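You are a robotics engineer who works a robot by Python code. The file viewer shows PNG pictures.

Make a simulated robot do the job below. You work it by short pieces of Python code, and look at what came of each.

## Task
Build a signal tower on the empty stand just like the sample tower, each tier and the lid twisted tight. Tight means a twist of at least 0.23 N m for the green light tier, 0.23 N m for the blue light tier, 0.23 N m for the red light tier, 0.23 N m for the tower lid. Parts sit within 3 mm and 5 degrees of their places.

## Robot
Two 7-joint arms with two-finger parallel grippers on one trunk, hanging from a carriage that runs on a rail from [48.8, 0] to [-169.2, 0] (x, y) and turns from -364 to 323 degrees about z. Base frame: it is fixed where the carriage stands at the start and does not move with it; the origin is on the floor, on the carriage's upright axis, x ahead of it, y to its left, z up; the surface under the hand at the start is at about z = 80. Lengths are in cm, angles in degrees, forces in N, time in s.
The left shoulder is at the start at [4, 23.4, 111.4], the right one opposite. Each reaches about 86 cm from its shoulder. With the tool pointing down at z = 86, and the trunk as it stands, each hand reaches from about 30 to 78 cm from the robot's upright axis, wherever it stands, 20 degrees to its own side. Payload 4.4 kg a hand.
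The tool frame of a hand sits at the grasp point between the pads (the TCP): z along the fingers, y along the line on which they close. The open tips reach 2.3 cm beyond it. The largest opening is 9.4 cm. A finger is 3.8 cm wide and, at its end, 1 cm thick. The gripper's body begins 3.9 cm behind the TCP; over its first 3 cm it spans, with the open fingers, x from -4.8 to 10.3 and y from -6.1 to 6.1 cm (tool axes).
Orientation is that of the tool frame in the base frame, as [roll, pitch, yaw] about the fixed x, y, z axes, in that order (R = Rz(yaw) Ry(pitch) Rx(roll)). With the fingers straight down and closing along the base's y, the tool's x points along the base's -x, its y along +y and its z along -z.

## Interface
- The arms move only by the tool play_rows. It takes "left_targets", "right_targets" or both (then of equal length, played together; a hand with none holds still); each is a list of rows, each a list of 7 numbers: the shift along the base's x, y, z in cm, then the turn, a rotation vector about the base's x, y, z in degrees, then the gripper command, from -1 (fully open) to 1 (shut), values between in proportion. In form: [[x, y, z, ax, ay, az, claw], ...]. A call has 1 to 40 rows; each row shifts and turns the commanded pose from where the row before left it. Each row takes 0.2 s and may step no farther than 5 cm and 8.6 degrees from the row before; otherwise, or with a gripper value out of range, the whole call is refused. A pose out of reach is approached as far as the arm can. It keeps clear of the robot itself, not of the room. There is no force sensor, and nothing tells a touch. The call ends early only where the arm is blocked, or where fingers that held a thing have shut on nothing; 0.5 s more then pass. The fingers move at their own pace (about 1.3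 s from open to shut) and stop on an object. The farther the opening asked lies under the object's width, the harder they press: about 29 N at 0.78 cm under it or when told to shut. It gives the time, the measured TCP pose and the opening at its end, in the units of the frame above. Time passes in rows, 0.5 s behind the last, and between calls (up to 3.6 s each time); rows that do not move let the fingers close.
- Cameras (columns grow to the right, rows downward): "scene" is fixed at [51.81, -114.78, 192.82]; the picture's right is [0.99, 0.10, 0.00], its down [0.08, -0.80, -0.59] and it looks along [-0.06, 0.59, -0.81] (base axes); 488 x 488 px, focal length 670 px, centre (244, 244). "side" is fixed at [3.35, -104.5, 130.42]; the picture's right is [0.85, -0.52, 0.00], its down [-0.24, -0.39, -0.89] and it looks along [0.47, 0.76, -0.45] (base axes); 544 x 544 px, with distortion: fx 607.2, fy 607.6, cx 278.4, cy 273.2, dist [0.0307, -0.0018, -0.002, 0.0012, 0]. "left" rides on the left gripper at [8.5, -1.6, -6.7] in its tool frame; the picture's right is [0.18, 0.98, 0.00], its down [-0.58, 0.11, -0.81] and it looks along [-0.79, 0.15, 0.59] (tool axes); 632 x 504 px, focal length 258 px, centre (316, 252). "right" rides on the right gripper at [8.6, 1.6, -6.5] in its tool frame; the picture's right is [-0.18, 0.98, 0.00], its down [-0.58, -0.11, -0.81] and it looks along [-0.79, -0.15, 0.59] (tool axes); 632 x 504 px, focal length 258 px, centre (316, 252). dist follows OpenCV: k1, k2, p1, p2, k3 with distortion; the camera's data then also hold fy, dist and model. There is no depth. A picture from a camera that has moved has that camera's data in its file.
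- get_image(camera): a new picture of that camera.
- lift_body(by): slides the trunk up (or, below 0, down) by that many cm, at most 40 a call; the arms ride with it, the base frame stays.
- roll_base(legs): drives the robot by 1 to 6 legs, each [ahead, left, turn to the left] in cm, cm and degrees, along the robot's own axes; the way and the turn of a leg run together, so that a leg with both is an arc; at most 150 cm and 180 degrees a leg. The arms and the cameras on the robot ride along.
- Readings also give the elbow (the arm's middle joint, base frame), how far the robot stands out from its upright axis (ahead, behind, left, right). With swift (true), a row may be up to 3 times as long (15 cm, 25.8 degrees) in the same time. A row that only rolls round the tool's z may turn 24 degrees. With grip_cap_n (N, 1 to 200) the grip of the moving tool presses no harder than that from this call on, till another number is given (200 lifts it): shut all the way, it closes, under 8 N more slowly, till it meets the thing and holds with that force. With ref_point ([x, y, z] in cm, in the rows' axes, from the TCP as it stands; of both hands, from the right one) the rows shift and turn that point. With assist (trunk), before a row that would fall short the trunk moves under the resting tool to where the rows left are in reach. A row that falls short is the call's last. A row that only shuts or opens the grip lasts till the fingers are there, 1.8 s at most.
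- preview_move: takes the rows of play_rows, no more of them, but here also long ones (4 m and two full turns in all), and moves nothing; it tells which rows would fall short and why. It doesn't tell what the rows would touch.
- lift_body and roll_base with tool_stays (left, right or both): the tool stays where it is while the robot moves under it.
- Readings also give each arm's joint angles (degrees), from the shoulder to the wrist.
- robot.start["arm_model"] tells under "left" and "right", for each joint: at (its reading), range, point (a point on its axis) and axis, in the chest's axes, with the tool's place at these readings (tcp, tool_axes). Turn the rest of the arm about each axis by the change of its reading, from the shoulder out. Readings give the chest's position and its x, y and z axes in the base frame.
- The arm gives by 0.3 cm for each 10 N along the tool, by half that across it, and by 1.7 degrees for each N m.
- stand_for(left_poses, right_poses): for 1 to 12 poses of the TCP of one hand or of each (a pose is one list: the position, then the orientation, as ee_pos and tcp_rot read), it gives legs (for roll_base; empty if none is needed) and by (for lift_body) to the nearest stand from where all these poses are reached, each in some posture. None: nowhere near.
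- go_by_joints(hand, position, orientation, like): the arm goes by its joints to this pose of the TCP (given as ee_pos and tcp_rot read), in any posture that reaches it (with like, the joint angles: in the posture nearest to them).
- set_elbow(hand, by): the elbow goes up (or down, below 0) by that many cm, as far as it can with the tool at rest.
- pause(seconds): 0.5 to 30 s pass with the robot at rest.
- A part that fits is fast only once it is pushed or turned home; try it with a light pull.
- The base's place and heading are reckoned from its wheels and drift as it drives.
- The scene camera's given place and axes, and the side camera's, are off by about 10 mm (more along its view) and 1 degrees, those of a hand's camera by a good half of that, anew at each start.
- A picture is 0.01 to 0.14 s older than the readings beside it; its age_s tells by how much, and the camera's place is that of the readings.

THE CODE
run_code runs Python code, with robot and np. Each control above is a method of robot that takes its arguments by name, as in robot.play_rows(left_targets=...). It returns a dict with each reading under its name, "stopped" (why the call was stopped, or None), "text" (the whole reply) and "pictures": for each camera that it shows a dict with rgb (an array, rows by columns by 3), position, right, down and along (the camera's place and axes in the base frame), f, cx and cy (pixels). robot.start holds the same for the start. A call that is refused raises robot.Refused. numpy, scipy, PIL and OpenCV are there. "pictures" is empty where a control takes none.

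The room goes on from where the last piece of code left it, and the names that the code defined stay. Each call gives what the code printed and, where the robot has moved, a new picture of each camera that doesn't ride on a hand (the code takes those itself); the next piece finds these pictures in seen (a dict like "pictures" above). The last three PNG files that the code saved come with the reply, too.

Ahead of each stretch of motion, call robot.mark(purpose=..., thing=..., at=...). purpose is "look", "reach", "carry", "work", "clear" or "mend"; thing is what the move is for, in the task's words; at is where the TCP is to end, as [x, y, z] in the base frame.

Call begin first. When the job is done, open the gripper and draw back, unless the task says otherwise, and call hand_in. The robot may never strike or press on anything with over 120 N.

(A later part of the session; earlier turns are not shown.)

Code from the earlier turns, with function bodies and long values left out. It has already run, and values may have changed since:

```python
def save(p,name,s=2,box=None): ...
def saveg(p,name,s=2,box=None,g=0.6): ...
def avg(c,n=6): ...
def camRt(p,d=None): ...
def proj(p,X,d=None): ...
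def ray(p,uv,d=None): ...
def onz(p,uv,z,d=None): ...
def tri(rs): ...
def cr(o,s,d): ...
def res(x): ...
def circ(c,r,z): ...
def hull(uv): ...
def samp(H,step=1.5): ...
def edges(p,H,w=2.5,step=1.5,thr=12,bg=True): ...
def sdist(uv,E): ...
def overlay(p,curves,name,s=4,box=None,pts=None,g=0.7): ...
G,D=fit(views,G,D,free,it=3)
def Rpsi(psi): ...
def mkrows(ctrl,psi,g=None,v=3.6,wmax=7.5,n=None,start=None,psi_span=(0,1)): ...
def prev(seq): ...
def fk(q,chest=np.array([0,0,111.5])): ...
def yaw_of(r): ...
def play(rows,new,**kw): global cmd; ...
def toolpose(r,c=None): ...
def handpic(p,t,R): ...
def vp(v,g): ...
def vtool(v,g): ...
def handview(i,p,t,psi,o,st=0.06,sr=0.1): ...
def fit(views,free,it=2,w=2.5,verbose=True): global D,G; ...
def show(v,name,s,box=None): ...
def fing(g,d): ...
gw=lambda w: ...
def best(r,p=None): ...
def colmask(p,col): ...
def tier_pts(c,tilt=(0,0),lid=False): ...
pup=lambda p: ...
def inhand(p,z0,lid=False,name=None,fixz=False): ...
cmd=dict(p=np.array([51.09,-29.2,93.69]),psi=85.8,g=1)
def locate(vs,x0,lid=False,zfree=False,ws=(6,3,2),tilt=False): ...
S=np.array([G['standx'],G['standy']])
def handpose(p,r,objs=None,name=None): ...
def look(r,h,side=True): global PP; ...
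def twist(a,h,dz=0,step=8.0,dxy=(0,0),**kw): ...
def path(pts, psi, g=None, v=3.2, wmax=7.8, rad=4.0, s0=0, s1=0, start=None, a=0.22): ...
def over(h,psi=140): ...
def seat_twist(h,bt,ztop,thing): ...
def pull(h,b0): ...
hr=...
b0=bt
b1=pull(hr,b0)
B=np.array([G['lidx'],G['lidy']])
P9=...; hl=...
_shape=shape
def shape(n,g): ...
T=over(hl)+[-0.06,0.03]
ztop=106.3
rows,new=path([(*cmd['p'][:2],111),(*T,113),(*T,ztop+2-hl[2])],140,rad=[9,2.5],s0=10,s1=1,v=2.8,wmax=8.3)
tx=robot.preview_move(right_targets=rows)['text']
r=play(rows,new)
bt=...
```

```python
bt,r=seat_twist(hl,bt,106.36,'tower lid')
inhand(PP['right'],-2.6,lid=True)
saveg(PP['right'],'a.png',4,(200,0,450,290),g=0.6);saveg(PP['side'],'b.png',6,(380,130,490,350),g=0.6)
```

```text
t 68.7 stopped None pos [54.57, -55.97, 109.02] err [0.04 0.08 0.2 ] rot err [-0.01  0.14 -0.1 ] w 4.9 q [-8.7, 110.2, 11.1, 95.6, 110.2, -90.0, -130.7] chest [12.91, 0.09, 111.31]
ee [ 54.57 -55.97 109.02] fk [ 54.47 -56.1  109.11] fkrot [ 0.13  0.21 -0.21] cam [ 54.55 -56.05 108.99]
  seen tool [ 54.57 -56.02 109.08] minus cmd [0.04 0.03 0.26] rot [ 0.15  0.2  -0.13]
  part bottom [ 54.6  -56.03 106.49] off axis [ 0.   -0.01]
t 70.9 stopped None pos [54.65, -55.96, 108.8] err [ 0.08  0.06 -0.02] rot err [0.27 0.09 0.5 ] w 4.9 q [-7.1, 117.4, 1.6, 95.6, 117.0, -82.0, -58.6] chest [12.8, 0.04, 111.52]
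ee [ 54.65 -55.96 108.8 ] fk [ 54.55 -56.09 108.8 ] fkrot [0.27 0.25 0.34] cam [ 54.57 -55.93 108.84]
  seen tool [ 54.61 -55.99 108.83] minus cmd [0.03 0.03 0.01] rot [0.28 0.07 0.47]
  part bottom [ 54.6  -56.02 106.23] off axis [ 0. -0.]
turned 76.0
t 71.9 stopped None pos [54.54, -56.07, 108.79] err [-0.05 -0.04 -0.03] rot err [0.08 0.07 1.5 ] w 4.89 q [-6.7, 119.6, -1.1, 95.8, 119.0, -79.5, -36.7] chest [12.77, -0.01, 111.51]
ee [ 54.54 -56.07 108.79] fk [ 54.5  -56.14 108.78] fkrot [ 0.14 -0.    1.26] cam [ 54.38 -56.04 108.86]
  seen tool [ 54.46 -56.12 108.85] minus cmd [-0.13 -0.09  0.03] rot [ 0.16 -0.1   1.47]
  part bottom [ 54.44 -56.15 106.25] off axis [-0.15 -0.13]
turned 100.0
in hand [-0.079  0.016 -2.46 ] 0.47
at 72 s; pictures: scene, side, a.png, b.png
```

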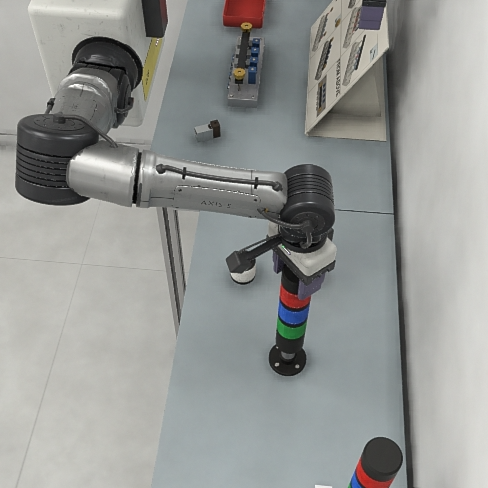

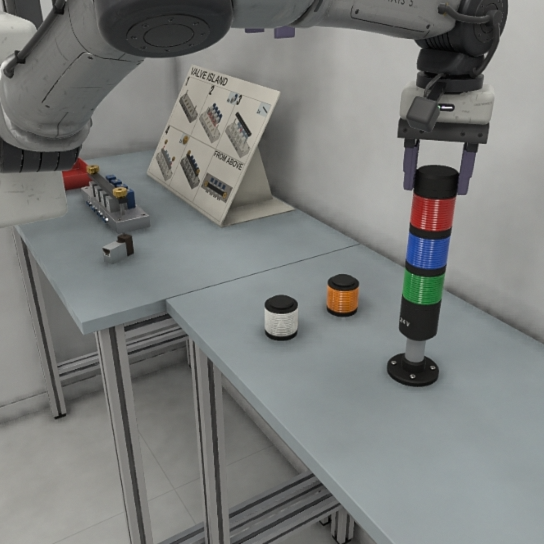

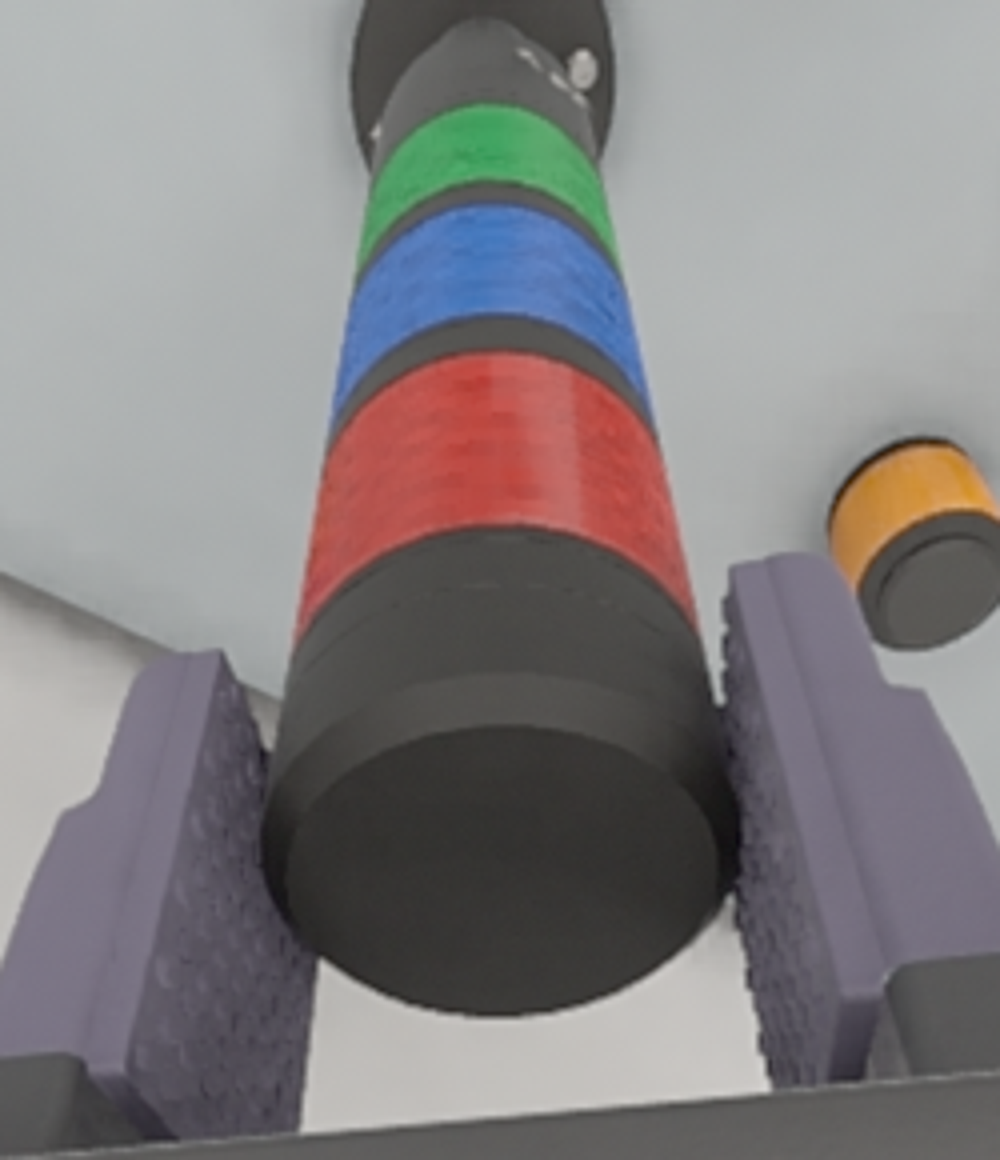

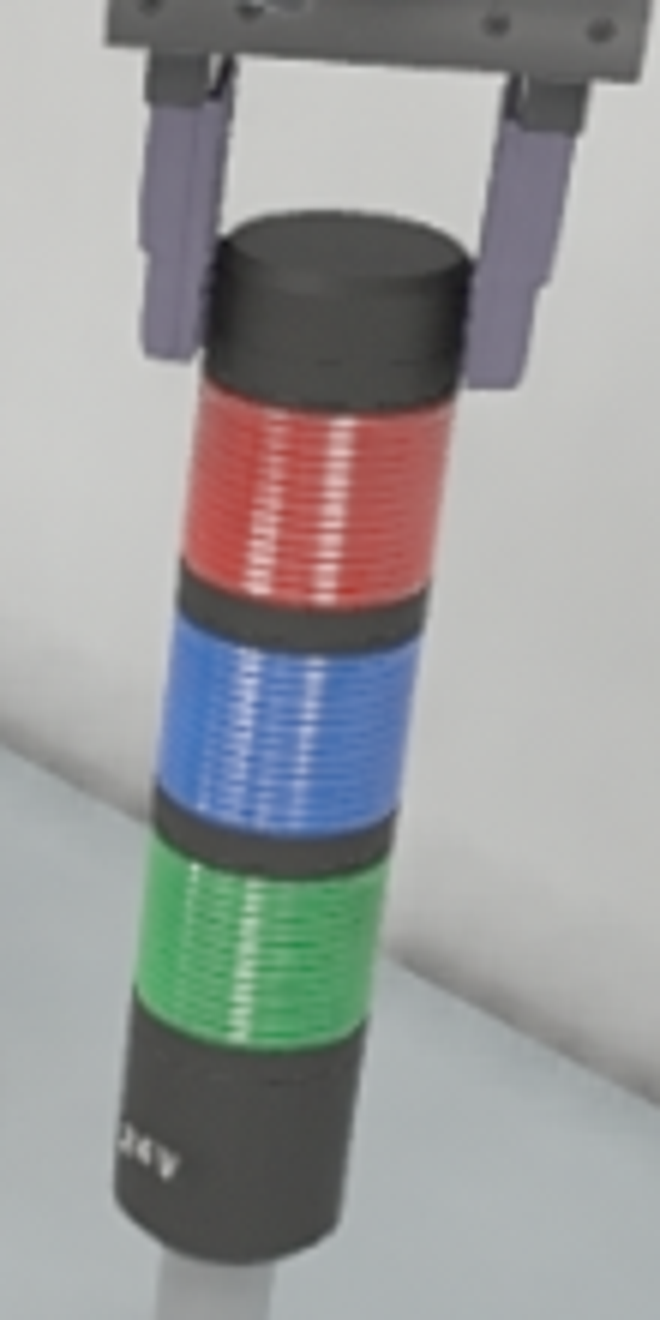

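```python
b0=bt;b1=pull(hl,b0)
assert b1[2]-b0[2]<0.1
robot.mark(purpose='clear',thing='tower lid',at=[43.0,-54.0,118.0])
r=play([[0,0,0,0,0,0,-1]],dict(cmd,g=-1))
rows,new=path([(*cmd['p'][:2],116),(43,-54,118)],40,rad=[4],v=3.0)
tx=robot.preview_move(right_targets=rows)['text'];print(len(rows),tx)
assert 'every row' in tx and r['right_grip_width']>7
r=play(rows,new)
PF={c:avg(c) for c in ['scene','side','right']}
vs=[(PF['side'],D['side']),(PF['scene'],D['scene'])]
x=locate(vs,[*S,106.3],lid=True,zfree=True,ws=(2,2))
for n in ['orange','white']: print(n,round(G[n+'x'],2),round(G[n+'y'],2));locate(vs[:1],[G[n+'x'],G[n+'y'],G['zt']],ws=(1.2,1.2))
overlay(PF['side'],[hull(proj(PF['side'],np.vstack([circ(S,G['r'],G['zs0']),tier_pts([*S,106.28],lid=True)]),D['side']))],'b.png',5,(360,140,490,400));saveg(PF['right'],'a.png',2,g=0.8)
```

```text
t 72.5 stopped None pos [54.55, -56.06, 108.8] err [-0.04 -0.03 -0.32] rot err [ 0.14 -0.01  1.3 ] w 4.88 q [-6.8, 119.7, -1.0, 95.7, 119.1, -79.6, -36.6] chest [12.76, 0.01, 111.46]
ee [ 54.55 -56.06 108.8 ] fk [ 54.52 -56.13 108.86] fkrot [0.12 0.07 1.12] cam [ 54.46 -56.05 108.86]
  seen tool [ 54.47 -56.12 108.84] minus cmd [-0.13 -0.09 -0.28] rot [ 0.16 -0.06  1.32]
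  part bottom [ 54.45 -56.15 106.25] off axis [-0.15 -0.13]
t 73.7 stopped None pos [54.81, -56.09, 109.05] err [ 0.22 -0.06 -0.07] rot err [-0.02 -0.28  0.4 ] w 9.41 q [-6.9, 119.9, -0.9, 95.5, 119.2, -79.5, -35.8] chest [12.85, 0.06, 111.44]
7 every row is in reach
t 75.5 stopped None pos [43.07, -54.0, 118.04] err [0.07 0.   0.04] rot err [-0.1  -0.35  0.4 ] w 9.41 q [26.7, 124.4, -16.7, 108.3, 123.3, -92.5, -34.2] chest [12.85, -0.04, 111.37]
located [ 54.619 -56.005 106.306   0.      0.   ] [60, 36] 0.14
orange 56.59 -37.51
located [ 56.592 -37.518  80.056   0.      0.   ] [84] 0.14
white 44.6 -38.01
located [ 44.596 -38.007  80.056   0.      0.   ] [89] 0.16
at 76 s; pictures: scene, side, b.png, a.png
```

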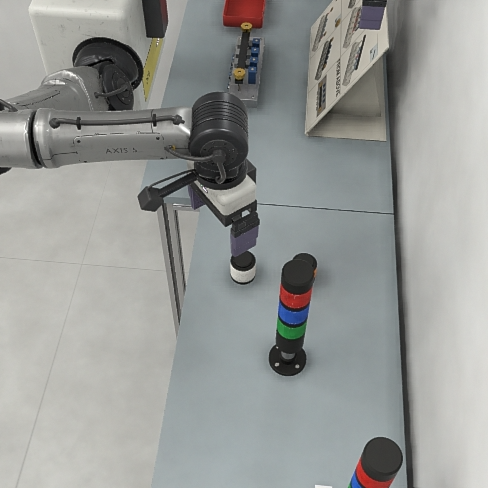

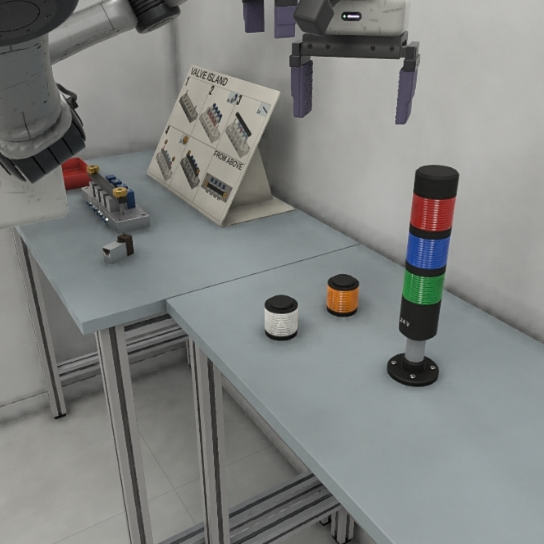

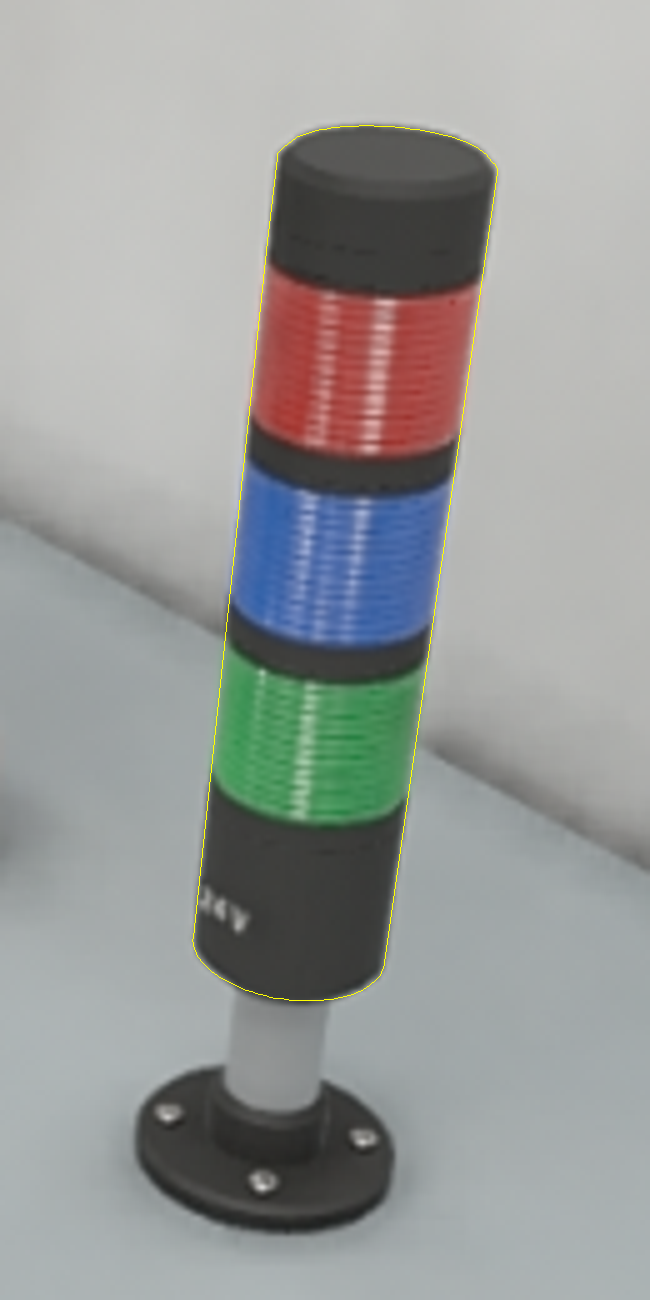

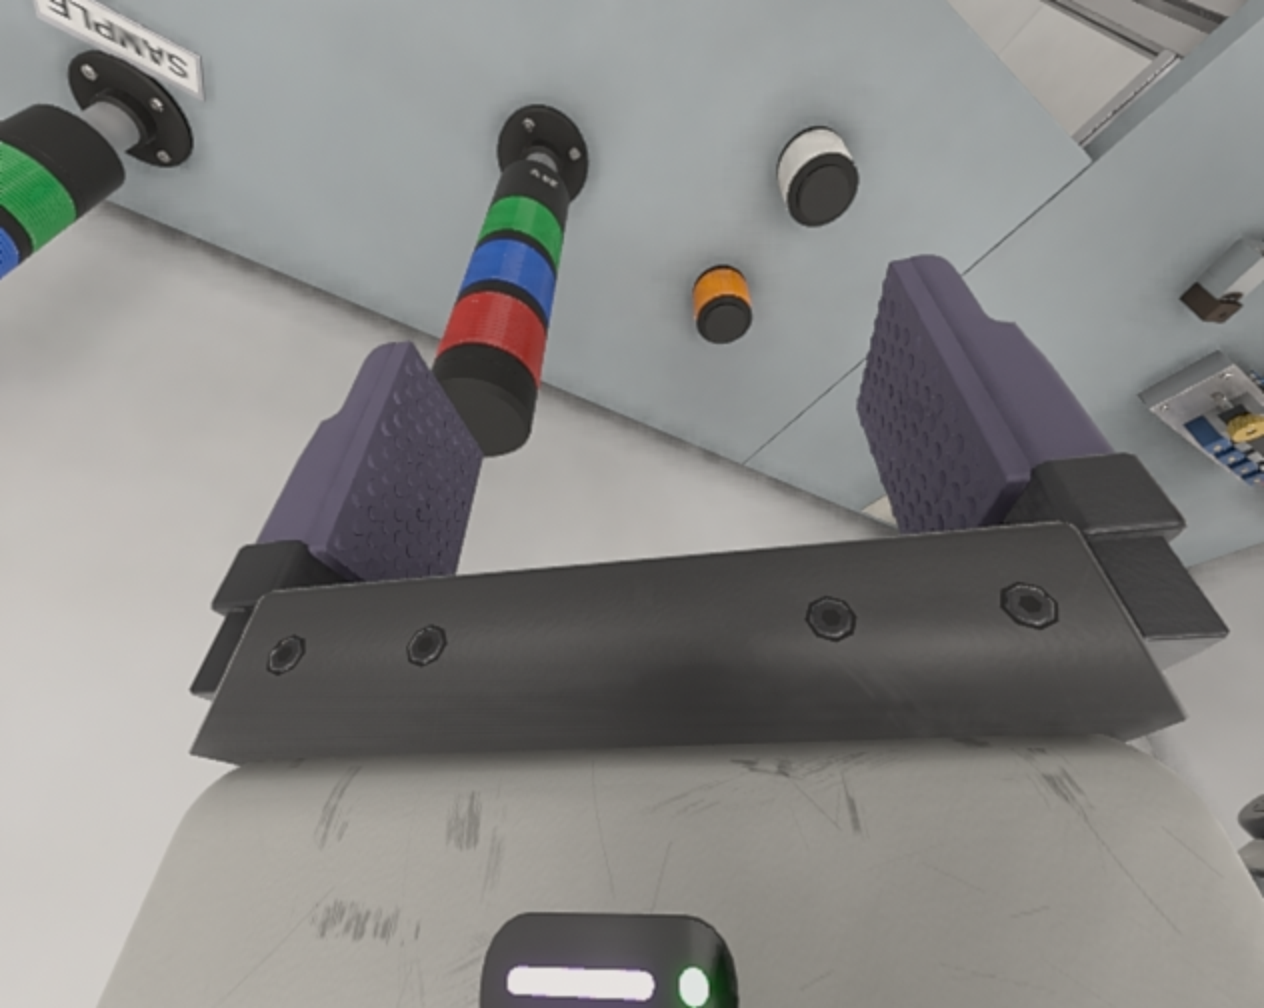

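Request:
hand_in()

```text
Handed in.
```

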